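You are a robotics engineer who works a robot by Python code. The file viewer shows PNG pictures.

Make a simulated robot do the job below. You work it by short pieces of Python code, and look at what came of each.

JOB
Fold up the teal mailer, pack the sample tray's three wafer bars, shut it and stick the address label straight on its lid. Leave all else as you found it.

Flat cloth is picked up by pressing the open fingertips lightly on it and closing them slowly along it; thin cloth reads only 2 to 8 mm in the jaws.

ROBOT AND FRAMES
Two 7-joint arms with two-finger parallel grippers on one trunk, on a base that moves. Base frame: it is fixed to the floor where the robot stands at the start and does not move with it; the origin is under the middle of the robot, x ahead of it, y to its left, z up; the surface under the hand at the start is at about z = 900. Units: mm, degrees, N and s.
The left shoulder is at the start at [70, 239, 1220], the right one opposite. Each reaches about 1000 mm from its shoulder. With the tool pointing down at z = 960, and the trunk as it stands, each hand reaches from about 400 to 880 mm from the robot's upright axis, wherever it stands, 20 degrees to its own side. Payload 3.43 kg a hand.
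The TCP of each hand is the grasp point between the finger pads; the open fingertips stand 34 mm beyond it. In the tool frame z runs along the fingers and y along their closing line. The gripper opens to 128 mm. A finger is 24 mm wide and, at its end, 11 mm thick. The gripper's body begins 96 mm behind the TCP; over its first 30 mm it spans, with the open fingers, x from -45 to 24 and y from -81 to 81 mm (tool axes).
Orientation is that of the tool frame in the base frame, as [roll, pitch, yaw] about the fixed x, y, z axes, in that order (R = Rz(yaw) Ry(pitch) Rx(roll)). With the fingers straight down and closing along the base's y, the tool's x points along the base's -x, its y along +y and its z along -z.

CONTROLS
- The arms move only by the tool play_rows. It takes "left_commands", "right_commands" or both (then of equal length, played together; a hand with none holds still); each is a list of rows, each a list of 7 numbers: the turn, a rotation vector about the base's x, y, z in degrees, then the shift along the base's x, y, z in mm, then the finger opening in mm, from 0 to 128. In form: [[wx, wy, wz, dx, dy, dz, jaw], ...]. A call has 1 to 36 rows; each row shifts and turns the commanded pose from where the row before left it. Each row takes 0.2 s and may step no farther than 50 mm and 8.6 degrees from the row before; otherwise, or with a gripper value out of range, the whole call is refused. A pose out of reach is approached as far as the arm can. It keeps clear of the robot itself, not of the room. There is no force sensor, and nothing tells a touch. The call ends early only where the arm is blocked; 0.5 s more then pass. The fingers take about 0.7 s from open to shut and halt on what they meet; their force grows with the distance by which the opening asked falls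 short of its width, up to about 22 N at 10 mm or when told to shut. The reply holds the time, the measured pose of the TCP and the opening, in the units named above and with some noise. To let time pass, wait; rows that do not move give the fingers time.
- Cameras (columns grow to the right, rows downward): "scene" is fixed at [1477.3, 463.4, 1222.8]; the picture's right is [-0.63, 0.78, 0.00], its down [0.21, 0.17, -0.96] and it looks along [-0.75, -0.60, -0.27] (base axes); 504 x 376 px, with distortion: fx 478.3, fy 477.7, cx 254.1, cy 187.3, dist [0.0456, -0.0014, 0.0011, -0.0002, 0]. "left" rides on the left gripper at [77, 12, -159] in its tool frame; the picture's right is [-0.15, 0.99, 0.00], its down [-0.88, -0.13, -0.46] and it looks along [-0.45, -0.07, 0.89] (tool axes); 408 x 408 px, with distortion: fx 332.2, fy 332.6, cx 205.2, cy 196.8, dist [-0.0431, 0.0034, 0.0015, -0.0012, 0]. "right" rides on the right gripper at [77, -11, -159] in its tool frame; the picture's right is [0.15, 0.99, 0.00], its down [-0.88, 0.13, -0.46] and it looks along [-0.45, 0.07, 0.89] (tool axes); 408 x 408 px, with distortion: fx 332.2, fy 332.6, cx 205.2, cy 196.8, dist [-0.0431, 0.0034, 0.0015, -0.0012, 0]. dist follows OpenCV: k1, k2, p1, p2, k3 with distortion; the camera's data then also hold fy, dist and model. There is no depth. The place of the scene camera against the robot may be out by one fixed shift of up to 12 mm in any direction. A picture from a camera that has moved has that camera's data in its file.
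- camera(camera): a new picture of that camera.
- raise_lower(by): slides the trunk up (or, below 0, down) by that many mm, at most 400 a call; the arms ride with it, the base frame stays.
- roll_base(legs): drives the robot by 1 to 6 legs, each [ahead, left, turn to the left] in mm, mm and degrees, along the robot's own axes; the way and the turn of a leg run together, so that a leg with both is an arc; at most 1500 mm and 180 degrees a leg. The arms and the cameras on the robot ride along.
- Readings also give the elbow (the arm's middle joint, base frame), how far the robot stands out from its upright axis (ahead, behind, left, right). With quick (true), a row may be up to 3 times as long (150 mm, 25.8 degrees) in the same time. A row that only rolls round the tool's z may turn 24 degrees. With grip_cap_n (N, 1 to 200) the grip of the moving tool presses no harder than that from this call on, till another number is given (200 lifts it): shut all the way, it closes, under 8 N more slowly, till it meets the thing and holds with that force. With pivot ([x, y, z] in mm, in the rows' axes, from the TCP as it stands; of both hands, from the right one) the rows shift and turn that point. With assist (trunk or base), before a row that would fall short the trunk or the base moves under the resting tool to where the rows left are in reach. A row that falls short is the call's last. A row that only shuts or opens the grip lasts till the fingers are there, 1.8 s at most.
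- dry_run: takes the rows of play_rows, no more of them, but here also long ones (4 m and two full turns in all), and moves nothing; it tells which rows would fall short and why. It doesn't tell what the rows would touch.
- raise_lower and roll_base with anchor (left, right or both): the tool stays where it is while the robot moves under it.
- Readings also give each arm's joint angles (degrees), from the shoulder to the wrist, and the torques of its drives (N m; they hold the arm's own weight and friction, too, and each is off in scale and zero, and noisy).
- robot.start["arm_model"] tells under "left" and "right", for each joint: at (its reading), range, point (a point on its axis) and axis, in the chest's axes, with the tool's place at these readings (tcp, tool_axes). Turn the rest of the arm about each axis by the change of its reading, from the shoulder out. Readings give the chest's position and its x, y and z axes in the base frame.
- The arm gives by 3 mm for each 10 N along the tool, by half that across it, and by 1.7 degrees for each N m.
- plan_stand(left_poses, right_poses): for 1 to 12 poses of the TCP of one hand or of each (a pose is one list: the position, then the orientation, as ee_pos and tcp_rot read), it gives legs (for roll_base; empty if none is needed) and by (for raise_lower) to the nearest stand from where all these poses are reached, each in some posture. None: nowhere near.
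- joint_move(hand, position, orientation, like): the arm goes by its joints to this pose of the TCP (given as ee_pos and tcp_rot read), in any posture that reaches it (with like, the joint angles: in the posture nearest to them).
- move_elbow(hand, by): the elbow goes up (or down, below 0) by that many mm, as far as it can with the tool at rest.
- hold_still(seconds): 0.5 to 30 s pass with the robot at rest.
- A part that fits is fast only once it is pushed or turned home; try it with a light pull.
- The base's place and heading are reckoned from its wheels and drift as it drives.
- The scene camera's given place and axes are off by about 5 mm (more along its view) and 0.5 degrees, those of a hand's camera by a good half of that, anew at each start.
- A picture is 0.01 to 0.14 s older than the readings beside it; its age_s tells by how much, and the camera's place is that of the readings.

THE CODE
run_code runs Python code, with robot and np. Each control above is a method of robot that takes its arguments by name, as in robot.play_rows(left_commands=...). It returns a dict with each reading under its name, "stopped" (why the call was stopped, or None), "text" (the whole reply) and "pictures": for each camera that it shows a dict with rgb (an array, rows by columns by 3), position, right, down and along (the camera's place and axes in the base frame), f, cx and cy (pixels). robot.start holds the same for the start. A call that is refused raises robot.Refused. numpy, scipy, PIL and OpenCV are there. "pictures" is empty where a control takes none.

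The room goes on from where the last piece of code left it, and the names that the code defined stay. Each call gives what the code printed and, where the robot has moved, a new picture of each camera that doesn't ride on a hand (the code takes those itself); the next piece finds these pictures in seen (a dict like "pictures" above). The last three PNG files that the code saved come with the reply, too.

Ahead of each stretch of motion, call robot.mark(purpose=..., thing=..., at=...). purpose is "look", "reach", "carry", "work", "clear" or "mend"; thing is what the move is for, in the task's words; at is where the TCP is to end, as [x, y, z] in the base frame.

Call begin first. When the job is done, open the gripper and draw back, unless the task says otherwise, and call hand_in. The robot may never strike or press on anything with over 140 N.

Request:
begin()

```text
The code runs in /workdir/runs/start0.
clock: 0.0
left_ee_pos: [590.3, 98.8, 1157.6]
left_tcp_rot: [179.9, 0.0, -180.0]
left_finger_gap: 128.4
left_joint angles: [103.3, 26.6, -81.6, 96.5, -76.4, 102.6, -107.7]
left_joint torques: [22.55, -3.72, 8.57, -1.33, -0.07, 0.42, -0.51]
left_elbow: [458.7, 401.2, 1316.0]
right_ee_pos: [454.7, -397.0, 1166.9]
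right_tcp_rot: [180.0, -0.1, 180.0]
right_finger_gap: 127.8
right_joint angles: [-14.7, 127.7, 21.1, 119.2, -56.5, 75.1, -143.3]
right_joint torques: [9.29, 13.58, 6.67, -6.38, 0.1, 0.12, 0.15]
right_elbow: [168.2, -572.4, 1477.3]
trunk travel left (down, up): [-700.0, 240.0]
robot x, y, heading: [0.8, 1.7, -0.1]
stands out: [639.0, 299.0, 474.0, 661.0]
chest position: [5.6, -1.9, 1219.8]
chest axes: [[1.0, 0.0, -0.0036], [0.0, 1.0, 0.001], [0.0036, -0.001, 1.0]]
at 0 s; pictures: scene
```

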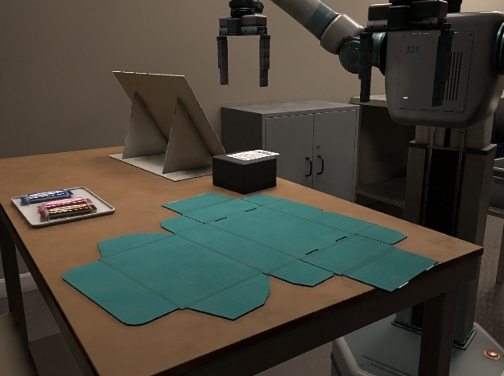

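```python
from PIL import Image
import cv2, json
print(robot.start.keys())
def save(p,name,s=2):
    im=Image.fromarray(np.asarray(p['rgb']).astype(np.uint8))
    im=im.resize((im.width*s,im.height*s),Image.LANCZOS); im.save(name)
P0={}
for c in ['scene','left','right']:
    r=robot.camera(camera=c)
    p=r['pictures'][c]; P0[c]=p
    print(c,{k:v for k,v in p.items() if k!='rgb'})
    save(p,f'{c}.png',3 if c=='scene' else 2)
print(r['text'])
print(robot.start['arm_model'])
```

```text
dict_keys(['stopped', 'text', 'clock', 'left_ee_pos', 'left_tcp_rot', 'left_finger_gap', 'left_joint angles', 'left_joint torques', 'left_elbow', 'right_ee_pos', 'right_tcp_rot', 'right_finger_gap', 'right_joint angles', 'right_joint torques', 'right_elbow', 'trunk travel left (down, up)', 'robot x, y, heading', 'stands out', 'chest position', 'chest axes', 'pictures', 'arm_model'])
scene {'position': array([1477.3,  463.4, 1222.8]), 'right': array([-0.6261,  0.7797,  0.    ]), 'down': array([ 0.2071,  0.1663, -0.9641]), 'along': array([-0.7517, -0.6037, -0.2656]), 'f': 478.3, 'cx': 254.1, 'cy': 187.3, 'fy': 477.7, 'dist': array([ 0.0456, -0.0014,  0.0011, -0.0002,  0.    ]), 'model': 'radial', 'age_s': 0.055}
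left {'position': array([ 511.1,  109.6, 1317.4]), 'right': array([1.439e-01, 9.896e-01, 4.000e-04]), 'down': array([ 0.8819, -0.1284,  0.4535]), 'along': array([ 0.4488, -0.0648, -0.8913]), 'f': 332.2, 'cx': 205.2, 'cy': 196.8, 'fy': 332.6, 'dist': array([-0.0431,  0.0034,  0.0015, -0.0012,  0.    ]), 'model': 'radial', 'age_s': 0.034}
right {'position': array([ 376.5, -408.1, 1326.1]), 'right': array([-1.468e-01,  9.892e-01,  5.000e-04]), 'down': array([0.8806, 0.1305, 0.4555]), 'along': array([ 0.4506,  0.0674, -0.8902]), 'f': 332.2, 'cx': 205.2, 'cy': 196.8, 'fy': 332.6, 'dist': array([-0.0431,  0.0034,  0.0015, -0.0012,  0.    ]), 'model': 'radial', 'age_s': 0.031}
taken
{'left': {'at': [103.25, 26.58, -81.62, 96.5, -76.45, 102.57, -107.65], 'range': [[-66.0, 170.0], [-23.0, 147.0], [-147.0, 147.0], [2.0, 144.0], [-164.0, 164.0], [-115.0, 115.0], [-172.0, 172.0]], 'point': [[65.6, 164.5, 0.4], [65.6, 240.7, 0.4], [177.4, 298.2, 27.0], [451.1, 403.6, 97.4], [512.6, 314.7, 128.8], [580.3, 101.9, 179.3], [580.6, 101.9, 124.3]], 'axis': [[0.0, -1.0, 0.001], [-0.2327, 0.001, 0.9725], [-0.8698, -0.4476, -0.2077], [0.2937, -0.1314, -0.9468], [-0.2955, 0.9295, -0.2206], [0.9526, 0.3042, 0.0058], [-0.0064, 0.0011, 1.0]], 'slides': [False, False, False, False, False, False, False], 'tcp': [581.8, 101.7, -56.7], 'tool_axes': [[-1.0, -0.001, -0.0064], [-0.001, 1.0, -0.0011], [0.0064, -0.0011, -1.0]]}, 'right': {'at': [-14.71, 127.71, 21.07, 119.24, -56.49, 75.06, -143.26], 'range': [[-66.0, 170.0], [-23.0, 147.0], [-147.0, 147.0], [2.0, 144.0], [-164.0, 164.0], [-115.0, 115.0], [-172.0, 172.0]], 'point': [[65.6, -162.1, 0.8], [65.6, -238.2, 0.8], [85.3, -339.8, 77.0], [163.0, -569.7, 256.2], [266.5, -526.4, 246.5], [444.0, -394.1, 188.4], [444.3, -394.2, 133.4]], 'axis': [[0.0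, -1.0, 0.001], [-0.9681, 0.0003, 0.2504], [0.1532, -0.7905, 0.593], [-0.1631, 0.5716, 0.8042], [0.7756, 0.578, -0.2535], [-0.5985, 0.8011, -0.0043], [0.0062, -0.0007, -1.0]], 'slides': [False, False, False, False, False, False, False], 'tcp': [445.4, -394.3, -47.6], 'tool_axes': [[-1.0, -0.0004, -0.0062], [-0.0004, 1.0, -0.0007], [0.0062, -0.0007, -1.0]]}}
at 0 s; pictures: scene.png, left.png, right.png
```

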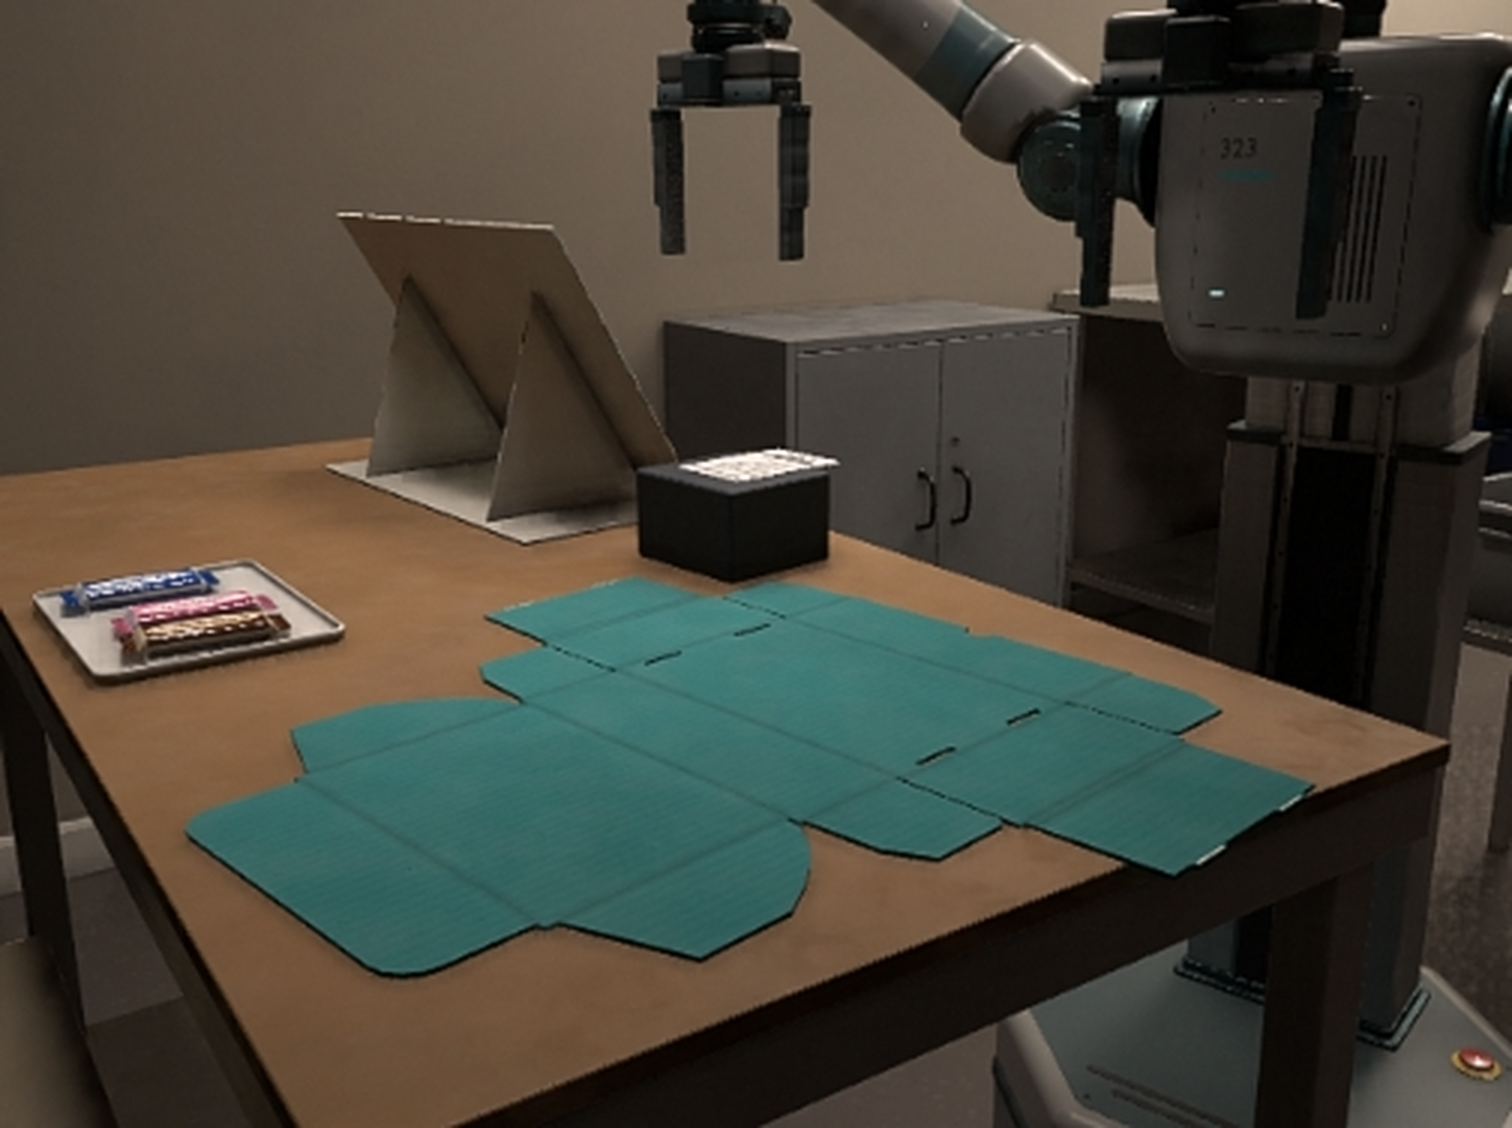

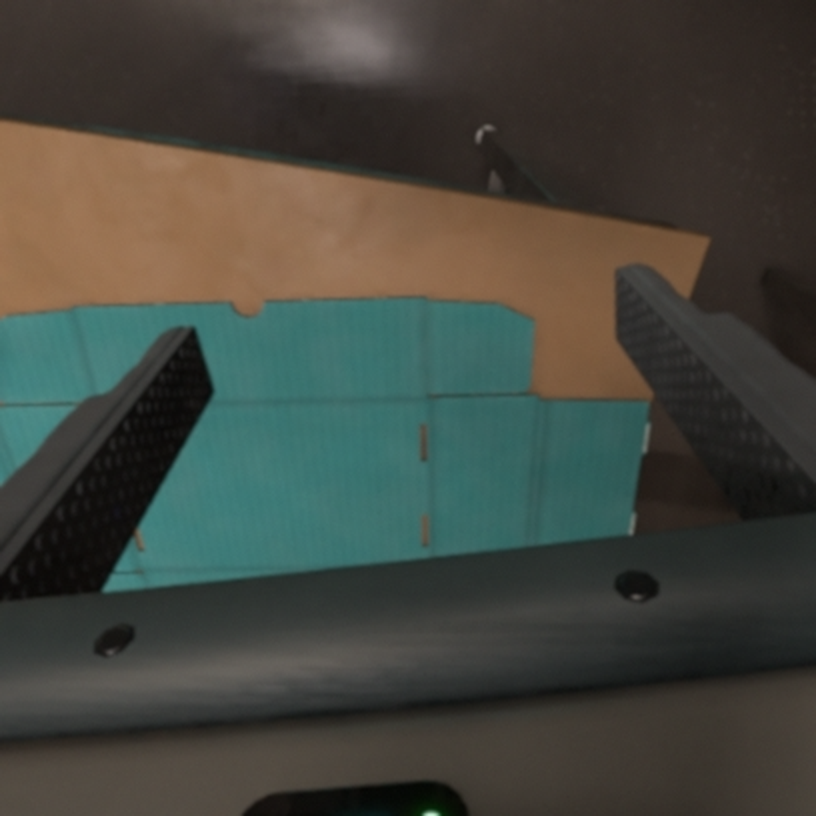

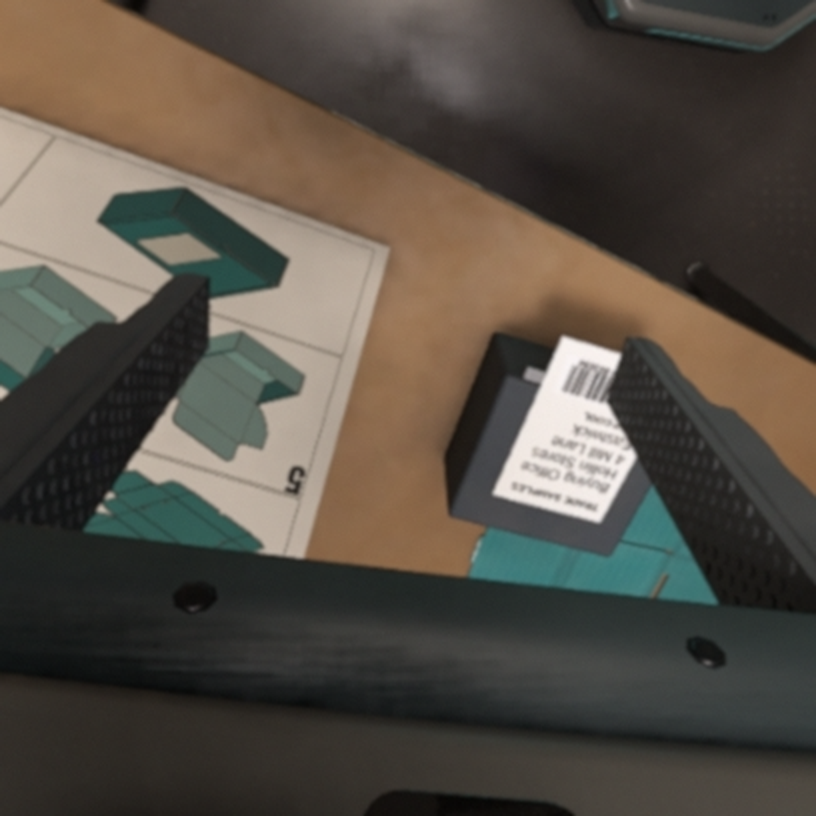

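```python
from scipy.spatial.transform import Rotation as Rot
def K(p): return np.array([[p['f'],0,p['cx']],[0,p.get('fy',p['f']),p['cy']],[0,0,1.]])
def Rc(p): return np.array([p['right'],p['down'],p['along']],float)
def proj(p,X):
    X=np.asarray(X,float).reshape(-1,3)
    Xc=(X-p['position'])@Rc(p).T
    x=Xc[:,0]/Xc[:,2];y=Xc[:,1]/Xc[:,2]
    k1,k2,p1,p2,k3=p['dist'];r2=x*x+y*y
    d=1+k1*r2+k2*r2*r2+k3*r2**3
    xd=x*d+2*p1*x*y+p2*(r2+2*x*x);yd=y*d+p1*(r2+2*y*y)+2*p2*x*y
    u=np.stack([p['f']*xd+p['cx'],p['fy']*yd+p['cy']],1)
    u[(Xc[:,2]<1)|(r2>3)]=-1e4
    return u
def ray(p,uv):
    n=cv2.undistortPoints(np.array(uv,float).reshape(-1,1,2),K(p),np.array(p['dist'])).reshape(-1,2)
    d=np.c_[n,np.ones(len(n))]@Rc(p)
    return d/np.linalg.norm(d,axis=1)[:,None]
def onz(p,uv,z):
    d=ray(p,uv); t=(z-p['position'][2])/d[:,2]
    return p['position']+d*t[:,None]
def tri(*obs):
    A=np.zeros((3,3));b=np.zeros(3)
    for p,uv in obs:
        d=ray(p,uv)[0];M=np.eye(3)-np.outer(d,d);A+=M;b+=M@p['position']
    X=np.linalg.solve(A,b)
    return X,[np.round(proj(p,X)[0]-uv,1) for p,uv in obs]
def ortho(p,z,x0,x1,y0,y1,s=1.5,name=None,grid=50):
    # image up=+x, left=+y
    H=int((x1-x0)*s);W=int((y1-y0)*s)
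    xs=x1-(np.arange(H)+.5)/s; ys=y1-(np.arange(W)+.5)/s
    X,Y=np.meshgrid(xs,ys,indexing='ij')
    u=proj(p,np.c_[X.ravel(),Y.ravel(),np.full(X.size,z)]).reshape(H,W,2).astype(np.float32)
    im=cv2.remap(np.asarray(p['rgb']).astype(np.uint8),u[...,0],u[...,1],cv2.INTER_CUBIC)
    im=np.ascontiguousarray(np.clip(255*(im/255.)**0.75,0,255).astype(np.uint8))
    if grid:
        ov=im.copy()
        for x in range(int(np.ceil(x0/grid)*grid),int(x1),grid):
            r=int((x1-x)*s);cv2.line(ov,(0,r),(W,r),(255,255,0),1);cv2.putText(im,str(x),(2,r-2),0,.4,(255,255,255),1);cv2.putText(ov,str(x),(2,r-2),0,.4,(255,255,255),1)
        for y in range(int(np.ceil(y0/grid)*grid),int(y1),grid):
            c=int((y1-y)*s);cv2.line(ov,(c,0),(c,H),(255,255,0),1);cv2.putText(im,str(y),(c+2,12),0,.4,(255,255,255),1);cv2.putText(ov,str(y),(c+2,12),0,.4,(255,255,255),1)
        im=cv2.addWeighted(im,.75,ov,.25,0)
    if name: Image.fromarray(im).save(name)
    return im
ortho(P0['scene'],903,350,1250,-700,400,1.2,'a.png')
ortho(P0['left'],903,350,800,-250,400,2,'b.png')
ortho(P0['right'],903,300,750,-700,-50,2,'c.png')
```

```text
at 0 s; pictures: a.png, b.png, c.png
```

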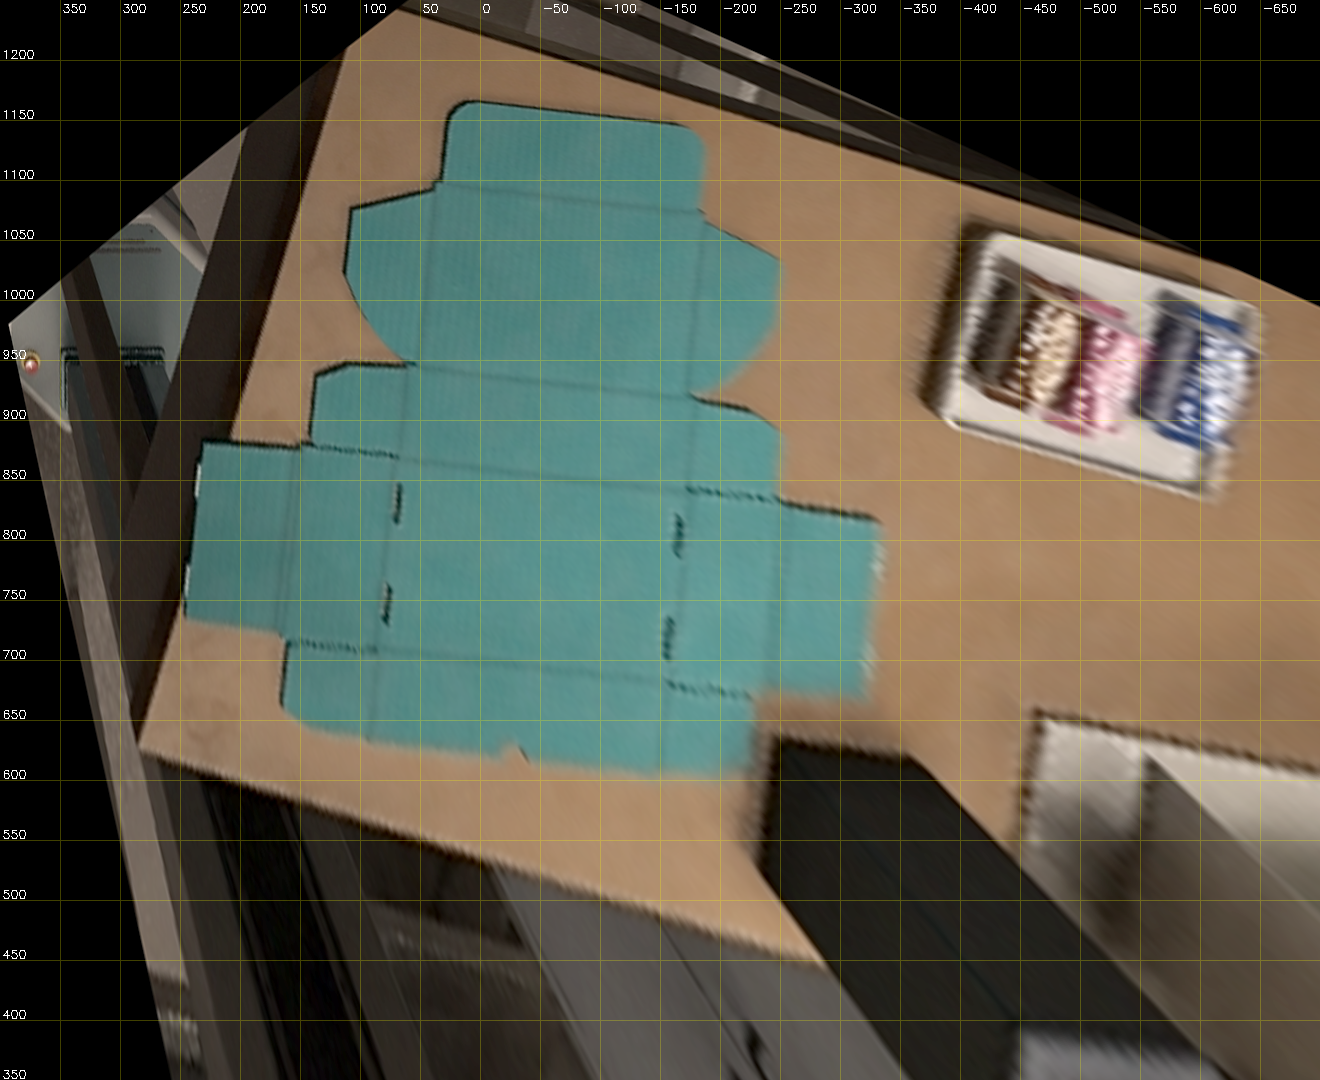

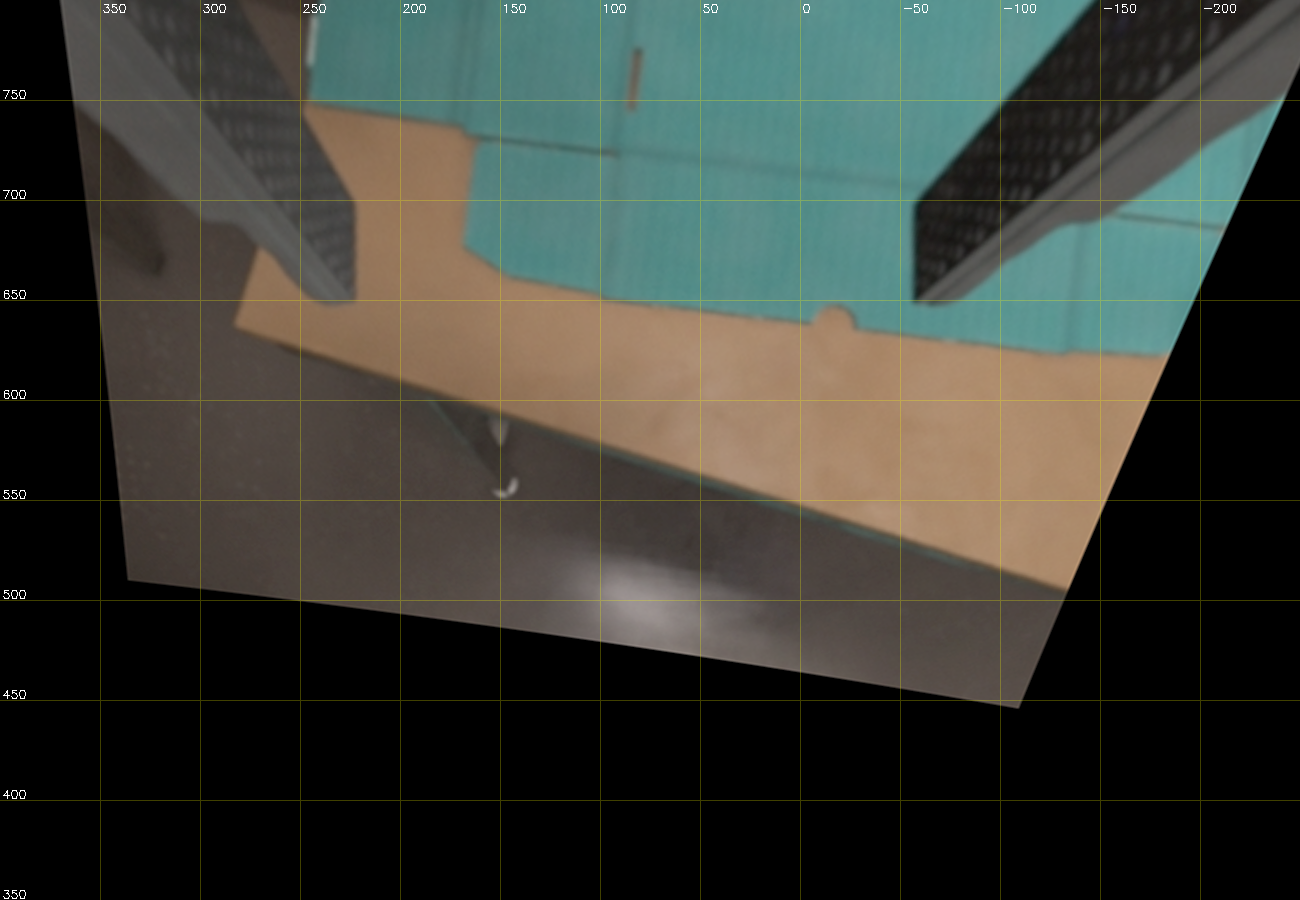

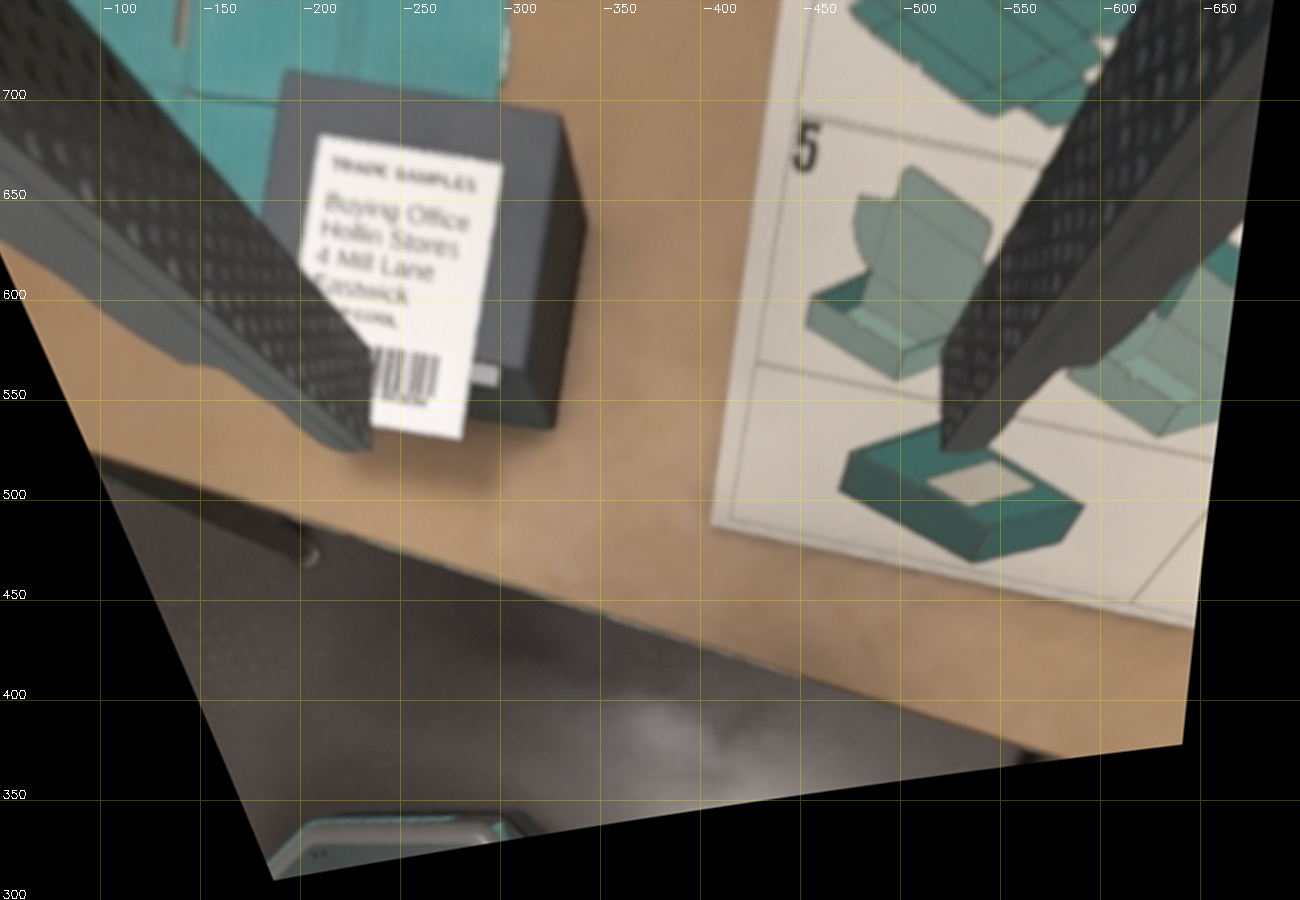

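```python
def snap(c,n=1):
    ps=[robot.camera(camera=c)['pictures'][c] for i in range(n)]
    p=dict(ps[-1]); p['rgb']=np.mean([np.asarray(q['rgb'],float) for q in ps],0)
    for k in ['position','right','down','along']: p[k]=np.mean([q[k] for q in ps],0)
    return p
def crop(p,name,box=None,s=3,g=0.7):
    a=np.clip(255*(np.asarray(p['rgb'],float)/255)**g,0,255).astype(np.uint8)
    im=Image.fromarray(a)
    if box: im=im.crop(box)
    im=im.resize((int(im.width*s),int(im.height*s)),Image.BICUBIC)
    if name: im.save(name)
    return im
S0=snap('scene',8)
crop(S0,'a.png',(50,180,290,340),6)
crop(S0,'b.png',(250,180,504,376),6)
crop(S0,'c.png',(0,130,300,240),5)
print(robot.camera(camera='scene').keys())
```

```text
dict_keys(['stopped', 'text', 'taken', 'pictures'])
at 0 s; pictures: a.png, b.png, c.png
```

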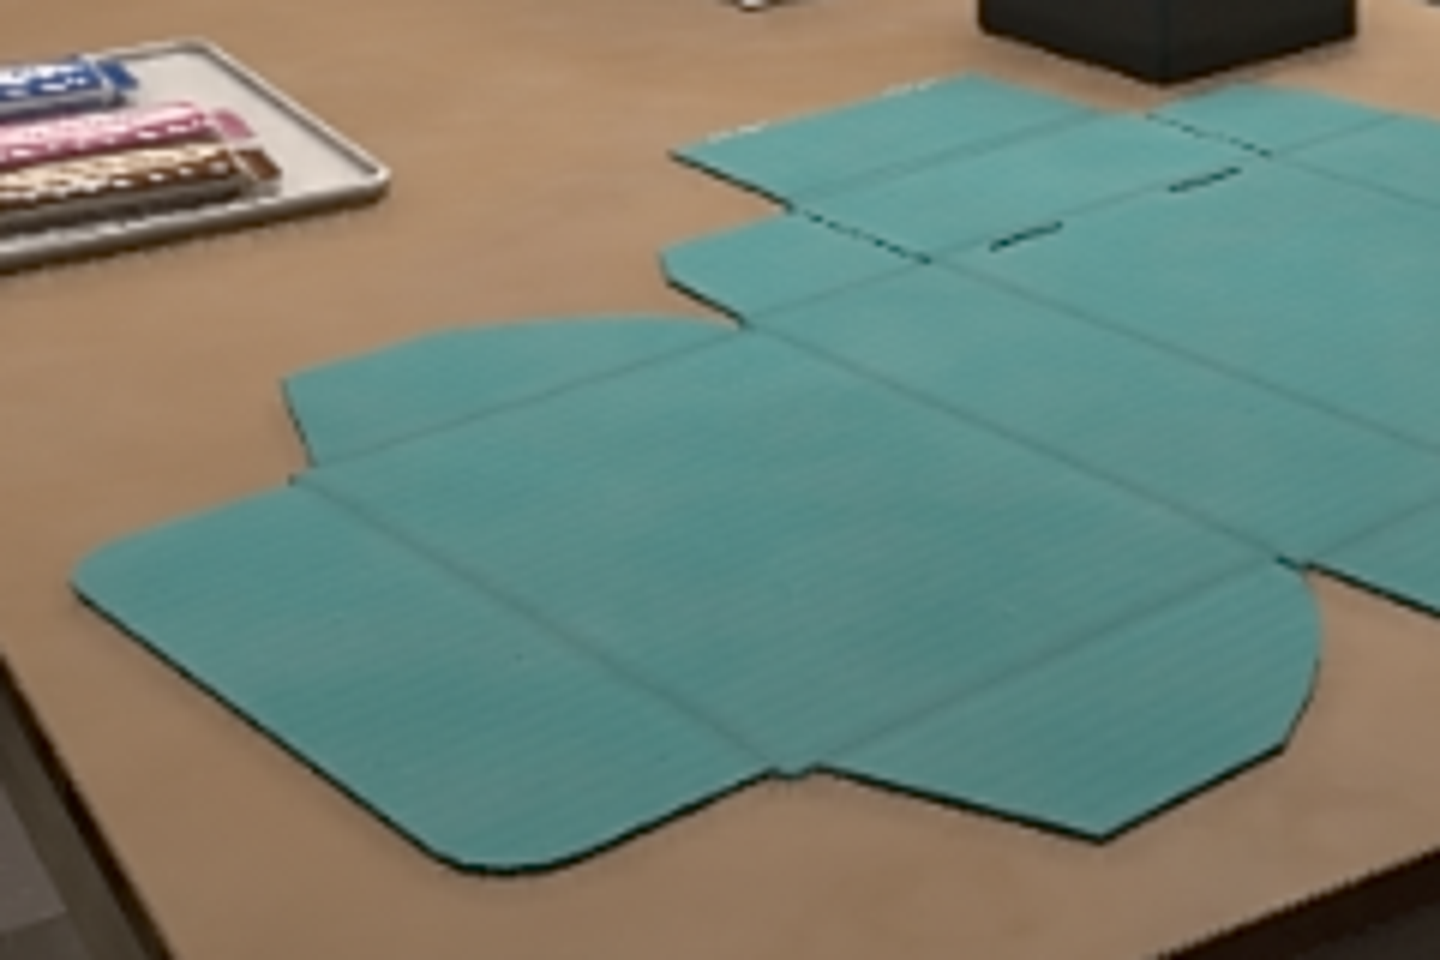

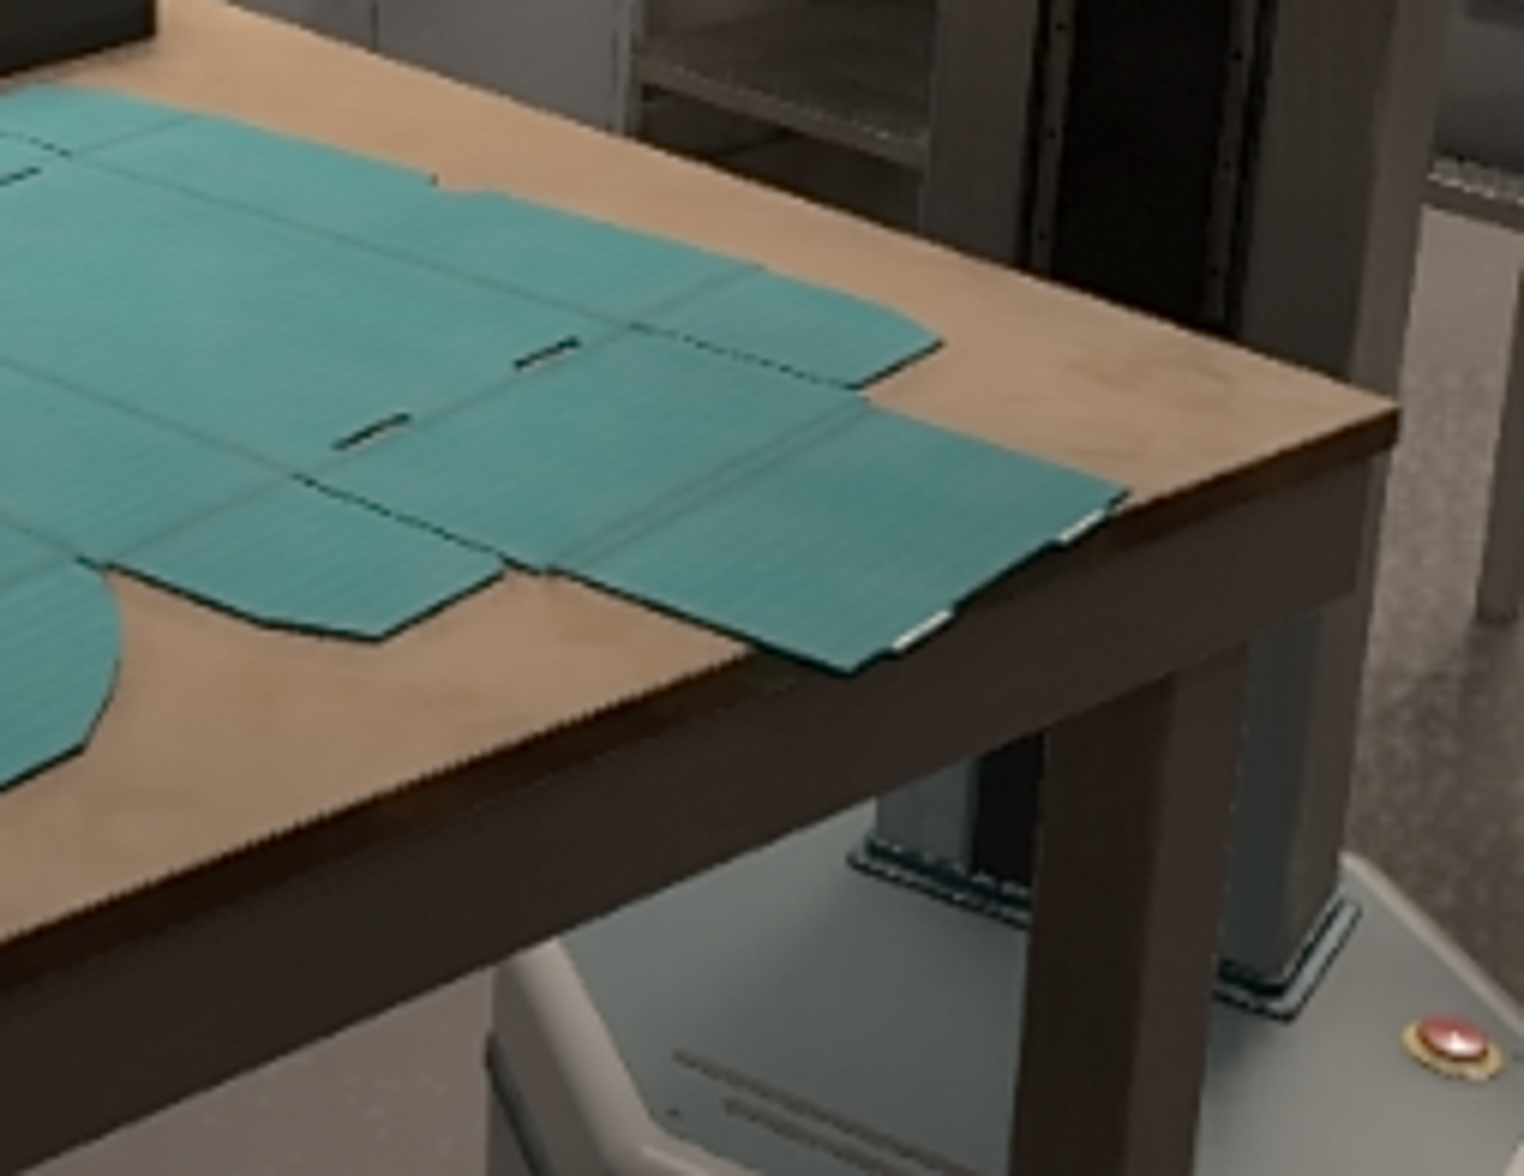

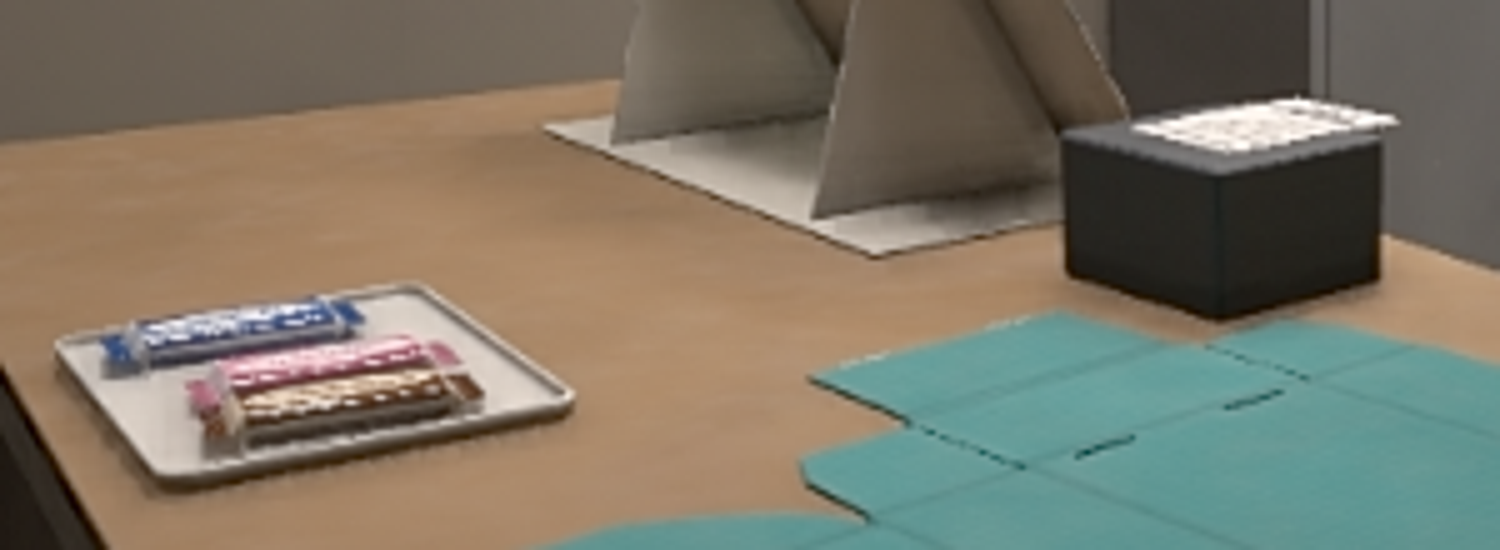

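```python
from scipy.spatial.transform import Slerp
def Rrpy(r): return Rot.from_euler('xyz',r,degrees=True).as_matrix()
def rpy(R): return Rot.from_matrix(R).as_euler('xyz',degrees=True)
def Rax(ax,deg):
    ax=np.asarray(ax,float); return Rot.from_rotvec(ax/np.linalg.norm(ax)*np.radians(deg)).as_matrix()
EX,EY,EZ=np.eye(3)
RD=Rrpy([180,0,180])
np.set_printoptions(precision=1,suppress=True,linewidth=160)
CP={h:[np.array(robot.start[h+'_ee_pos'],float),RD.copy(),128.] for h in ['left','right']}
LAST=[robot.start]
def ang(A,B): return np.degrees(Rot.from_matrix(B@A.T).magnitude())
def path(start,wps,v=40,w=7.5,ease=True,n=None,smooth=0):
    """wps: list of (pos,R,jaw); returns the pose of each row"""
    pts=[start]
    for q in wps:
        pr=pts[-1]
        pts.append([np.array(pr[0] if q[0] is None else q[0],float),pr[1] if q[1] is None else q[1],pr[2] if q[2] is None else q[2]])
    d=[max(np.linalg.norm(b[0]-a[0])/v,ang(a[1],b[1])/w,abs(b[2]-a[2])/40,1e-4) for a,b in zip(pts,pts[1:])]
    s=np.r_[0,np.cumsum(d)]
    N=n or int(np.ceil(s[-1]+(1.0 if ease else 0)))
    wt=np.ones(N)
    if ease and N>2: wt[0]=wt[-1]=.5
    t=np.cumsum(wt)/wt.sum()*s[-1]
    sl=Slerp(s,Rot.from_matrix([p[1] for p in pts]))
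    t=np.clip(t,0,s[-1])
    P=np.array([[np.interp(tt,s,[p[0][k] for p in pts]) for k in range(3)] for tt in t])
    for _ in range(smooth):
        Q=np.vstack([start[0],P]); P[:-1]=.25*Q[:-2]+.5*Q[1:-1]+.25*Q[2:]
    return [[P[i],sl(tt).as_matrix(),float(np.interp(tt,s,[p[2] for p in pts]))] for i,tt in enumerate(t)]
def torows(start,ps):
    rows=[];pr=start
    for q in ps:
        rows.append([*np.degrees(Rot.from_matrix(q[1]@pr[1].T).as_rotvec()),*(q[0]-pr[0]),float(np.clip(q[2],0,128))]);pr=q
    return [[float(x) for x in r] for r in rows]
def meas(h,r=None):
    r=r or LAST[0]; return np.array(r[h+'_ee_pos'],float),Rrpy(r[h+'_tcp_rot'])
def report(r):
    for h in ['left','right']:
        p,R=meas(h,r)
        print(h,'pos',p,'err',p-CP[h][0],'rot err',np.degrees(Rot.from_matrix(R@CP[h][1].T).as_rotvec()),'gap',r[h+'_finger_gap'],'q',np.round(r[h+'_joint angles']).astype(int),'elbow',np.round(r[h+'_elbow']).astype(int))
    print('clock',r['clock'],'stopped',r['stopped'],'chest',r['chest position'])
def play(left=None,right=None,quiet=False,**kw):
    ps={h:list(p) for h,p in (('left',left),('right',right)) if p}
    N=max(len(p) for p in ps.values())
    for h in ps: ps[h]+= [ps[h][-1]]*(N-len(ps[h]))
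    for i in range(0,N,36):
        args={h+'_commands':torows(CP[h],ps[h][i:i+36]) for h in ps}
        r=robot.play_rows(**args,**kw); LAST[0]=r
        for h in ps: CP[h]=[np.array(ps[h][i:i+36][-1][0]),ps[h][i:i+36][-1][1],ps[h][i:i+36][-1][2]]
        if r['stopped']:
            print('STOPPED',r['text']); report(r); raise RuntimeError('stopped')
    if not quiet: report(r)
    return r
def dry(left=None,right=None):
    ps={h:list(p) for h,p in (('left',left),('right',right)) if p}
    N=max(len(p) for p in ps.values())
    for h in ps: ps[h]+= [ps[h][-1]]*(N-len(ps[h]))
    idx=np.unique(np.round(np.linspace(0,N-1,min(N,36))).astype(int))
    r=robot.dry_run(**{h+'_commands':torows(CP[h],[ps[h][i] for i in idx]) for h in ps})
    print(r['text']); return r
# card corners
bl=onz(P0['right'],[(389/2,248/2)],900)[0]; print('card bl',bl)
n=np.array([np.sin(np.radians(11.7)),np.cos(np.radians(11.7)),0])
d=ray(S0,[(552/3,227/3)])[0]; t=(bl-S0['position'])@n/(d@n); print('card tl',S0['position']+t*d)
Rl=Rax(EZ,-12)@Rax(EY,-35)@RD
pl=path(CP['right'],[([445,-520,1165],Rl,None)])
dry(right=pl)
```

```text
card bl [ 489.2 -405.1  900. ]
card tl [ 635.4 -435.4 1174.2]
every row is in reach
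at 0 s; pictures: scene
```

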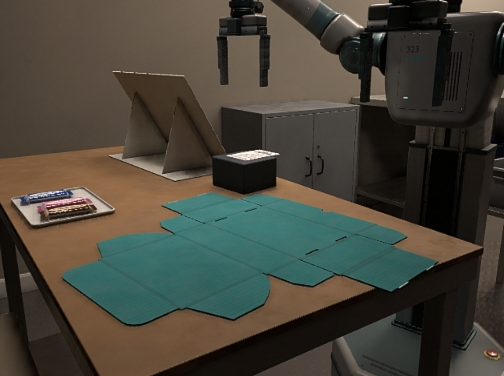

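```python
Rl=Rax(EZ,-12)@Rax(EY,-36)@RD
pl=path(CP['right'],[([410,-535,1230],Rl,None)])
dry(right=pl)
robot.mark(purpose='look',thing='folding instruction card',at=[410,-535,1230])
play(right=pl)
C1=snap('right',6)
im=crop(C1,None,None,3.2,0.8).rotate(180); im.save('a.png')
```

```text
every row is in reach
left pos [ 590.3   98.6 1157.6] err [ 0.  -0.2  0. ] rot err [ 0.1  0.1 -0. ] gap 128.4 q [ 103   26  -82   96  -76  103 -108] elbow [ 457  398 1312]
right pos [ 406.4 -533.3 1232.4] err [-3.6  1.7  2.4] rot err [0.2 0.2 0.1] gap 127.8 q [  49  114  -22  130  -83   74 -138] elbow [ -35 -636 1348]
clock 3.1 stopped None chest [3.0, -1.2, 1218.9]
at 3 s; pictures: scene, a.png
```

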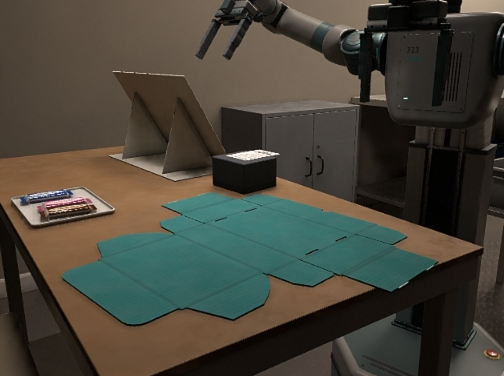

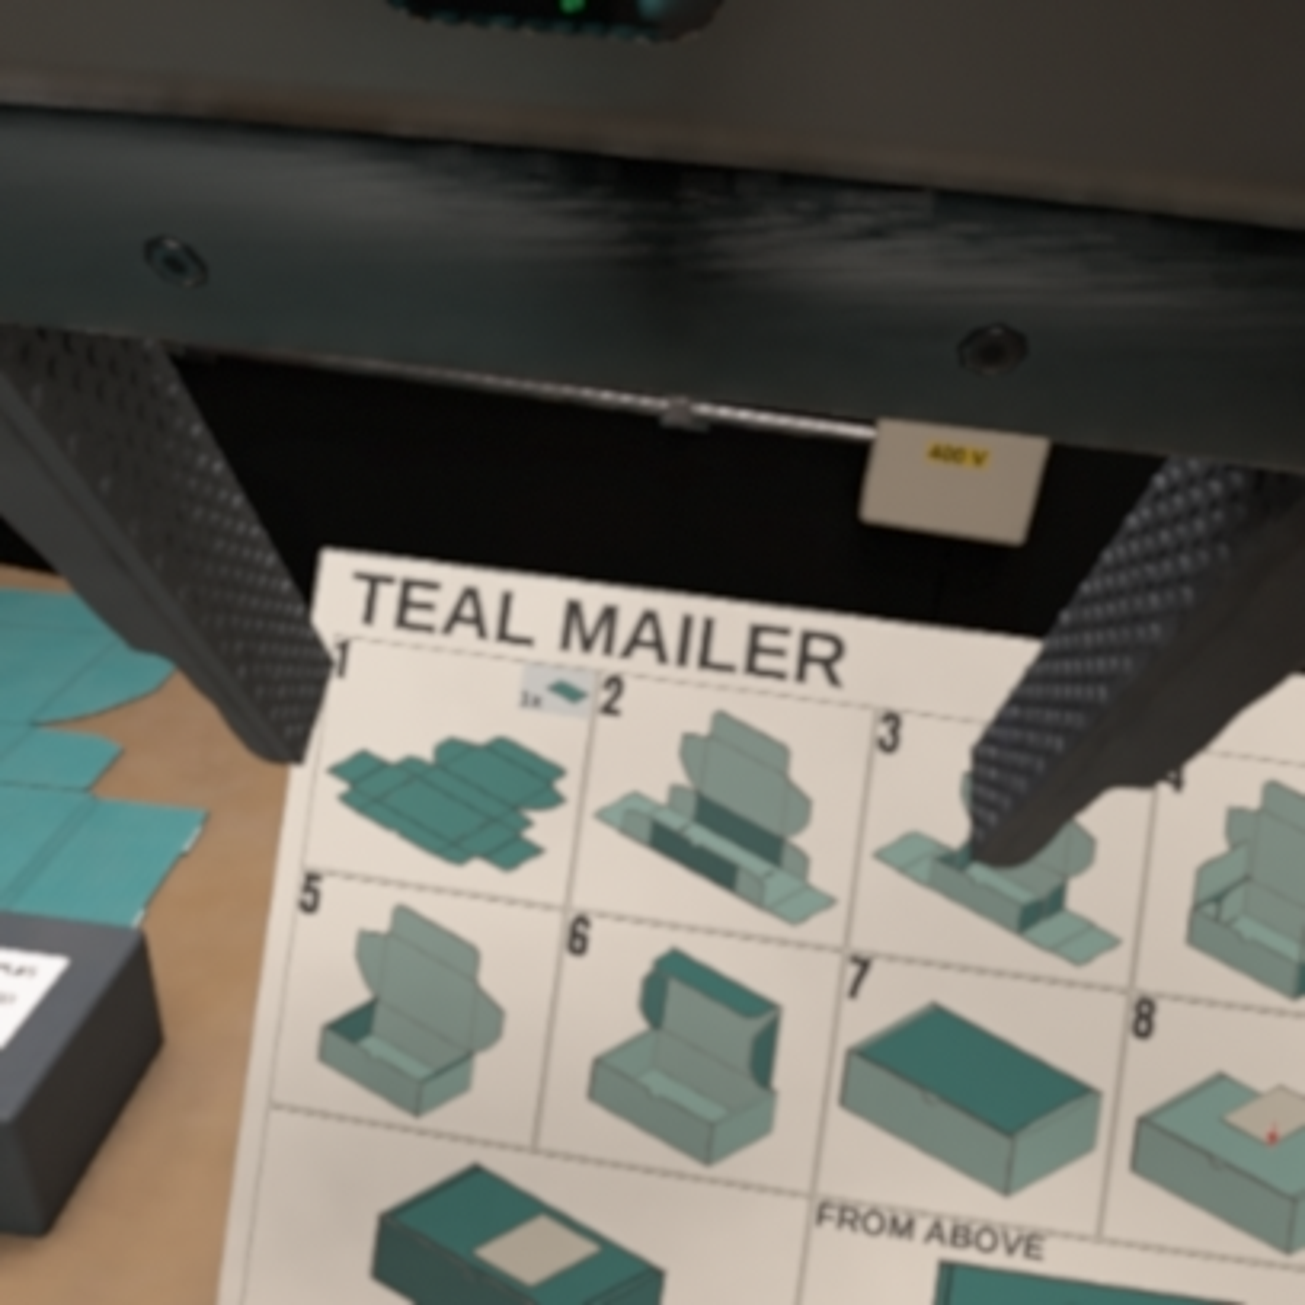

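```python
Rl=Rax(EZ,-20)@Rax(EX,-16)@Rax(EY,-14)@RD
tp=np.array([400,-545,1200.])
# predicted view
def mount(h,p,r):
    t,R=meas(h,r); return R.T@(p['position']-t), R.T@Rc(p).T
MOUNT={h:mount(h,P0[h],robot.start) for h in ['left','right']}
print(MOUNT)
def virt(h,t,R):
    p=dict(P0[h]); p['position']=t+R@MOUNT[h][0]; A=R@MOUNT[h][1]; p['right'],p['down'],p['along']=A.T; return p
e1=np.array([-np.sin(np.radians(11.7)),-np.cos(np.radians(11.7)),0]); e2=np.array([146.,-30,274]);e2/=np.linalg.norm(e2)
print(proj(C1,[bl+e1*a+e2*b for a,b in [(0,310),(200,310),(200,100),(300,100)]]))
print(proj(virt('right',tp,Rl),[bl+e1*a+e2*b for a,b in [(200,0),(200,110),(400,0),(400,110),(400,200)]]))
```

```text
{'left': (array([  79.2,   11.1, -159.8]), array([[-0.1, -0.9, -0.4],
       [ 1. , -0.1, -0.1],
       [ 0. , -0.5,  0.9]])), 'right': (array([  78.5,  -11.1, -159.1]), array([[ 0.1, -0.9, -0.5],
       [ 1. ,  0.1,  0.1],
       [-0. , -0.5,  0.9]]))}
[[307.8 239.2]
 [139.3 218.5]
 [162.7  36.7]
 [ 74.9  23.8]]
[[240.7  91. ]
 [220.2 160.3]
 [110.7  75.5]
 [ 80.9 136. ]
 [ 52.8 194.1]]
at 3 s; pictures: none, as the robot has not moved
```

```python
Rl=Rax(EZ,-14)@Rax(EX,-14)@Rax(EY,-14)@RD
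tp=np.array([410,-530,1200.])
pl=path(CP['right'],[(tp,Rl,None)])
robot.mark(purpose='look',thing='label panel of the instruction card',at=list(tp))
play(right=pl)
C2=snap('right',6)
crop(C2,None,None,3.2,0.8).rotate(180).save('a.png')
```

```text
left pos [ 590.1   98.3 1157.7] err [-0.2 -0.5  0.1] rot err [ 0.1  0.1 -0. ] gap 128.4 q [ 103   26  -82   96  -76  103 -108] elbow [ 457  398 1312]
right pos [ 407.  -530.  1203.6] err [-3.   0.   3.6] rot err [0.2 0.3 0.2] gap 127.8 q [  12  120    3  124  -77   86 -136] elbow [  56 -609 1434]
clock 4.7 stopped None chest [3.4, -1.2, 1219.0]
at 5 s; pictures: scene, a.png
```

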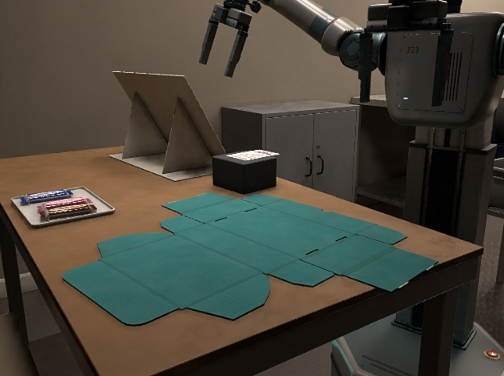

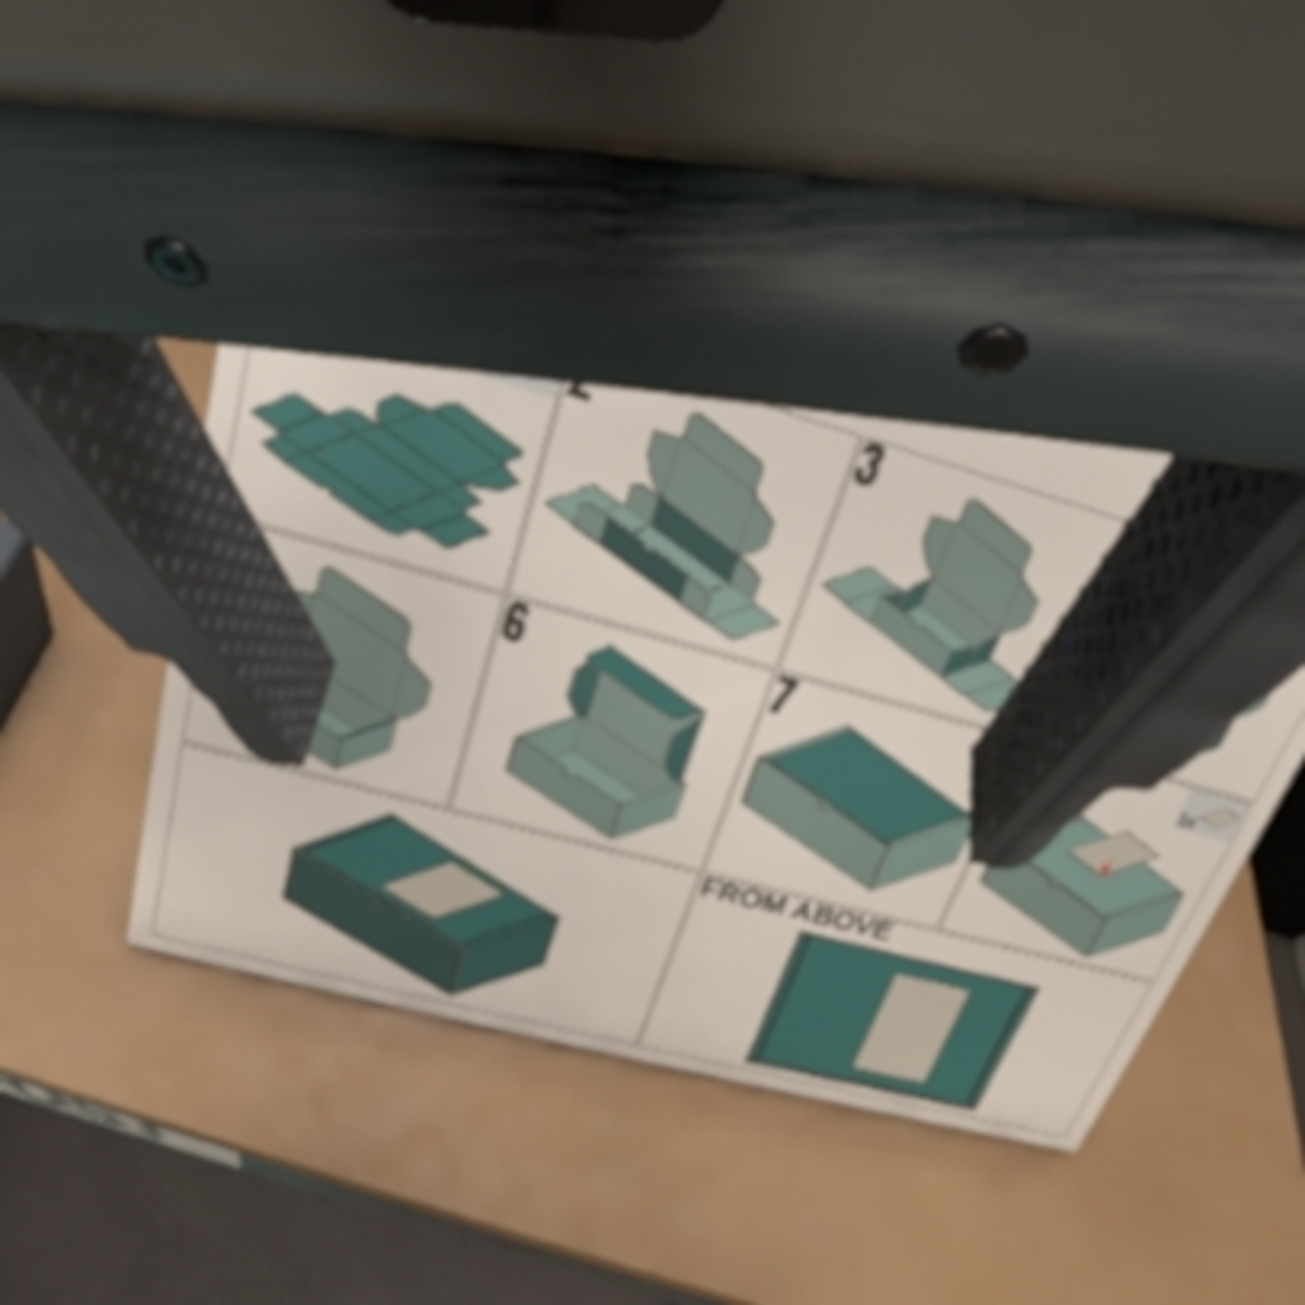

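```python
np.set_printoptions(precision=2,suppress=True,linewidth=160)
# label place on the card
src=np.float32([[748,1060],[976,1108],[1039,988],[800,932]]); dst=np.float32([[-80,120],[-80,-120],[80,-120],[80,120]])
Hh=cv2.getPerspectiveTransform(src,dst); print(cv2.perspectiveTransform(np.float32([[[854,1068],[924,1083],[970,990],[897,973]]]),Hh))
L0=snap('left',6)
NOM={'left':(np.array([77,12,-159.]),None),'right':(np.array([77,-11,-159.]),None)}
for h,p in (('left',L0),('right',C2)):
    t,R=meas(h); print(h,mount(h,p,LAST[0]))
def marks(p,pts,name,box=None,s=4,lines=None,g=.7):
    im=np.array(crop(p,None,box,s,g)); o=np.array(box[:2]) if box else np.zeros(2)
    f=lambda u:tuple(np.round(((u-o)+.5)*s-.5).astype(int).tolist())
    if pts is not None:
        for u in proj(p,pts): cv2.circle(im,f(u),2,(255,0,0),-1)
    for ln in (lines or []):
        ln=np.asarray(ln); 
        for a,b in zip(ln,ln[1:]):
            u=proj(p,np.linspace(a,b,6))
            if (np.abs(u)<3000).all():
                for i in range(5): cv2.line(im,f(u[i]),f(u[i+1]),(255,60,60),1,cv2.LINE_AA)
    if name: Image.fromarray(im).save(name)
    return im
for h,p,nm in (('left',L0,'a.png'),('right',C2,'b.png')):
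    t,R=meas(h); g=LAST[0][h+'_finger_gap']/2
    pts=[t+R@np.array([x,sy*y,z]) for x in(-12,12) for sy in(-1,1) for y,z in((g,34),(g+11,34),(g,0))]
    marks(p,pts,nm,(40,100,380,280),4.5,g=.5)
```

```text
[[[-62.33  17.04]
  [-62.44 -56.82]
  [ 59.67 -56.87]
  [ 59.82  17.47]]]
left (array([  78.38,   12.18, -159.44]), array([[-0.15, -0.88, -0.45],
       [ 0.99, -0.13, -0.07],
       [ 0.  , -0.46,  0.89]]))
right (array([  78.66,  -11.66, -158.1 ]), array([[ 0.15, -0.88, -0.45],
       [ 0.99,  0.13,  0.07],
       [-0.  , -0.46,  0.89]]))
at 5 s; pictures: a.png, b.png
```

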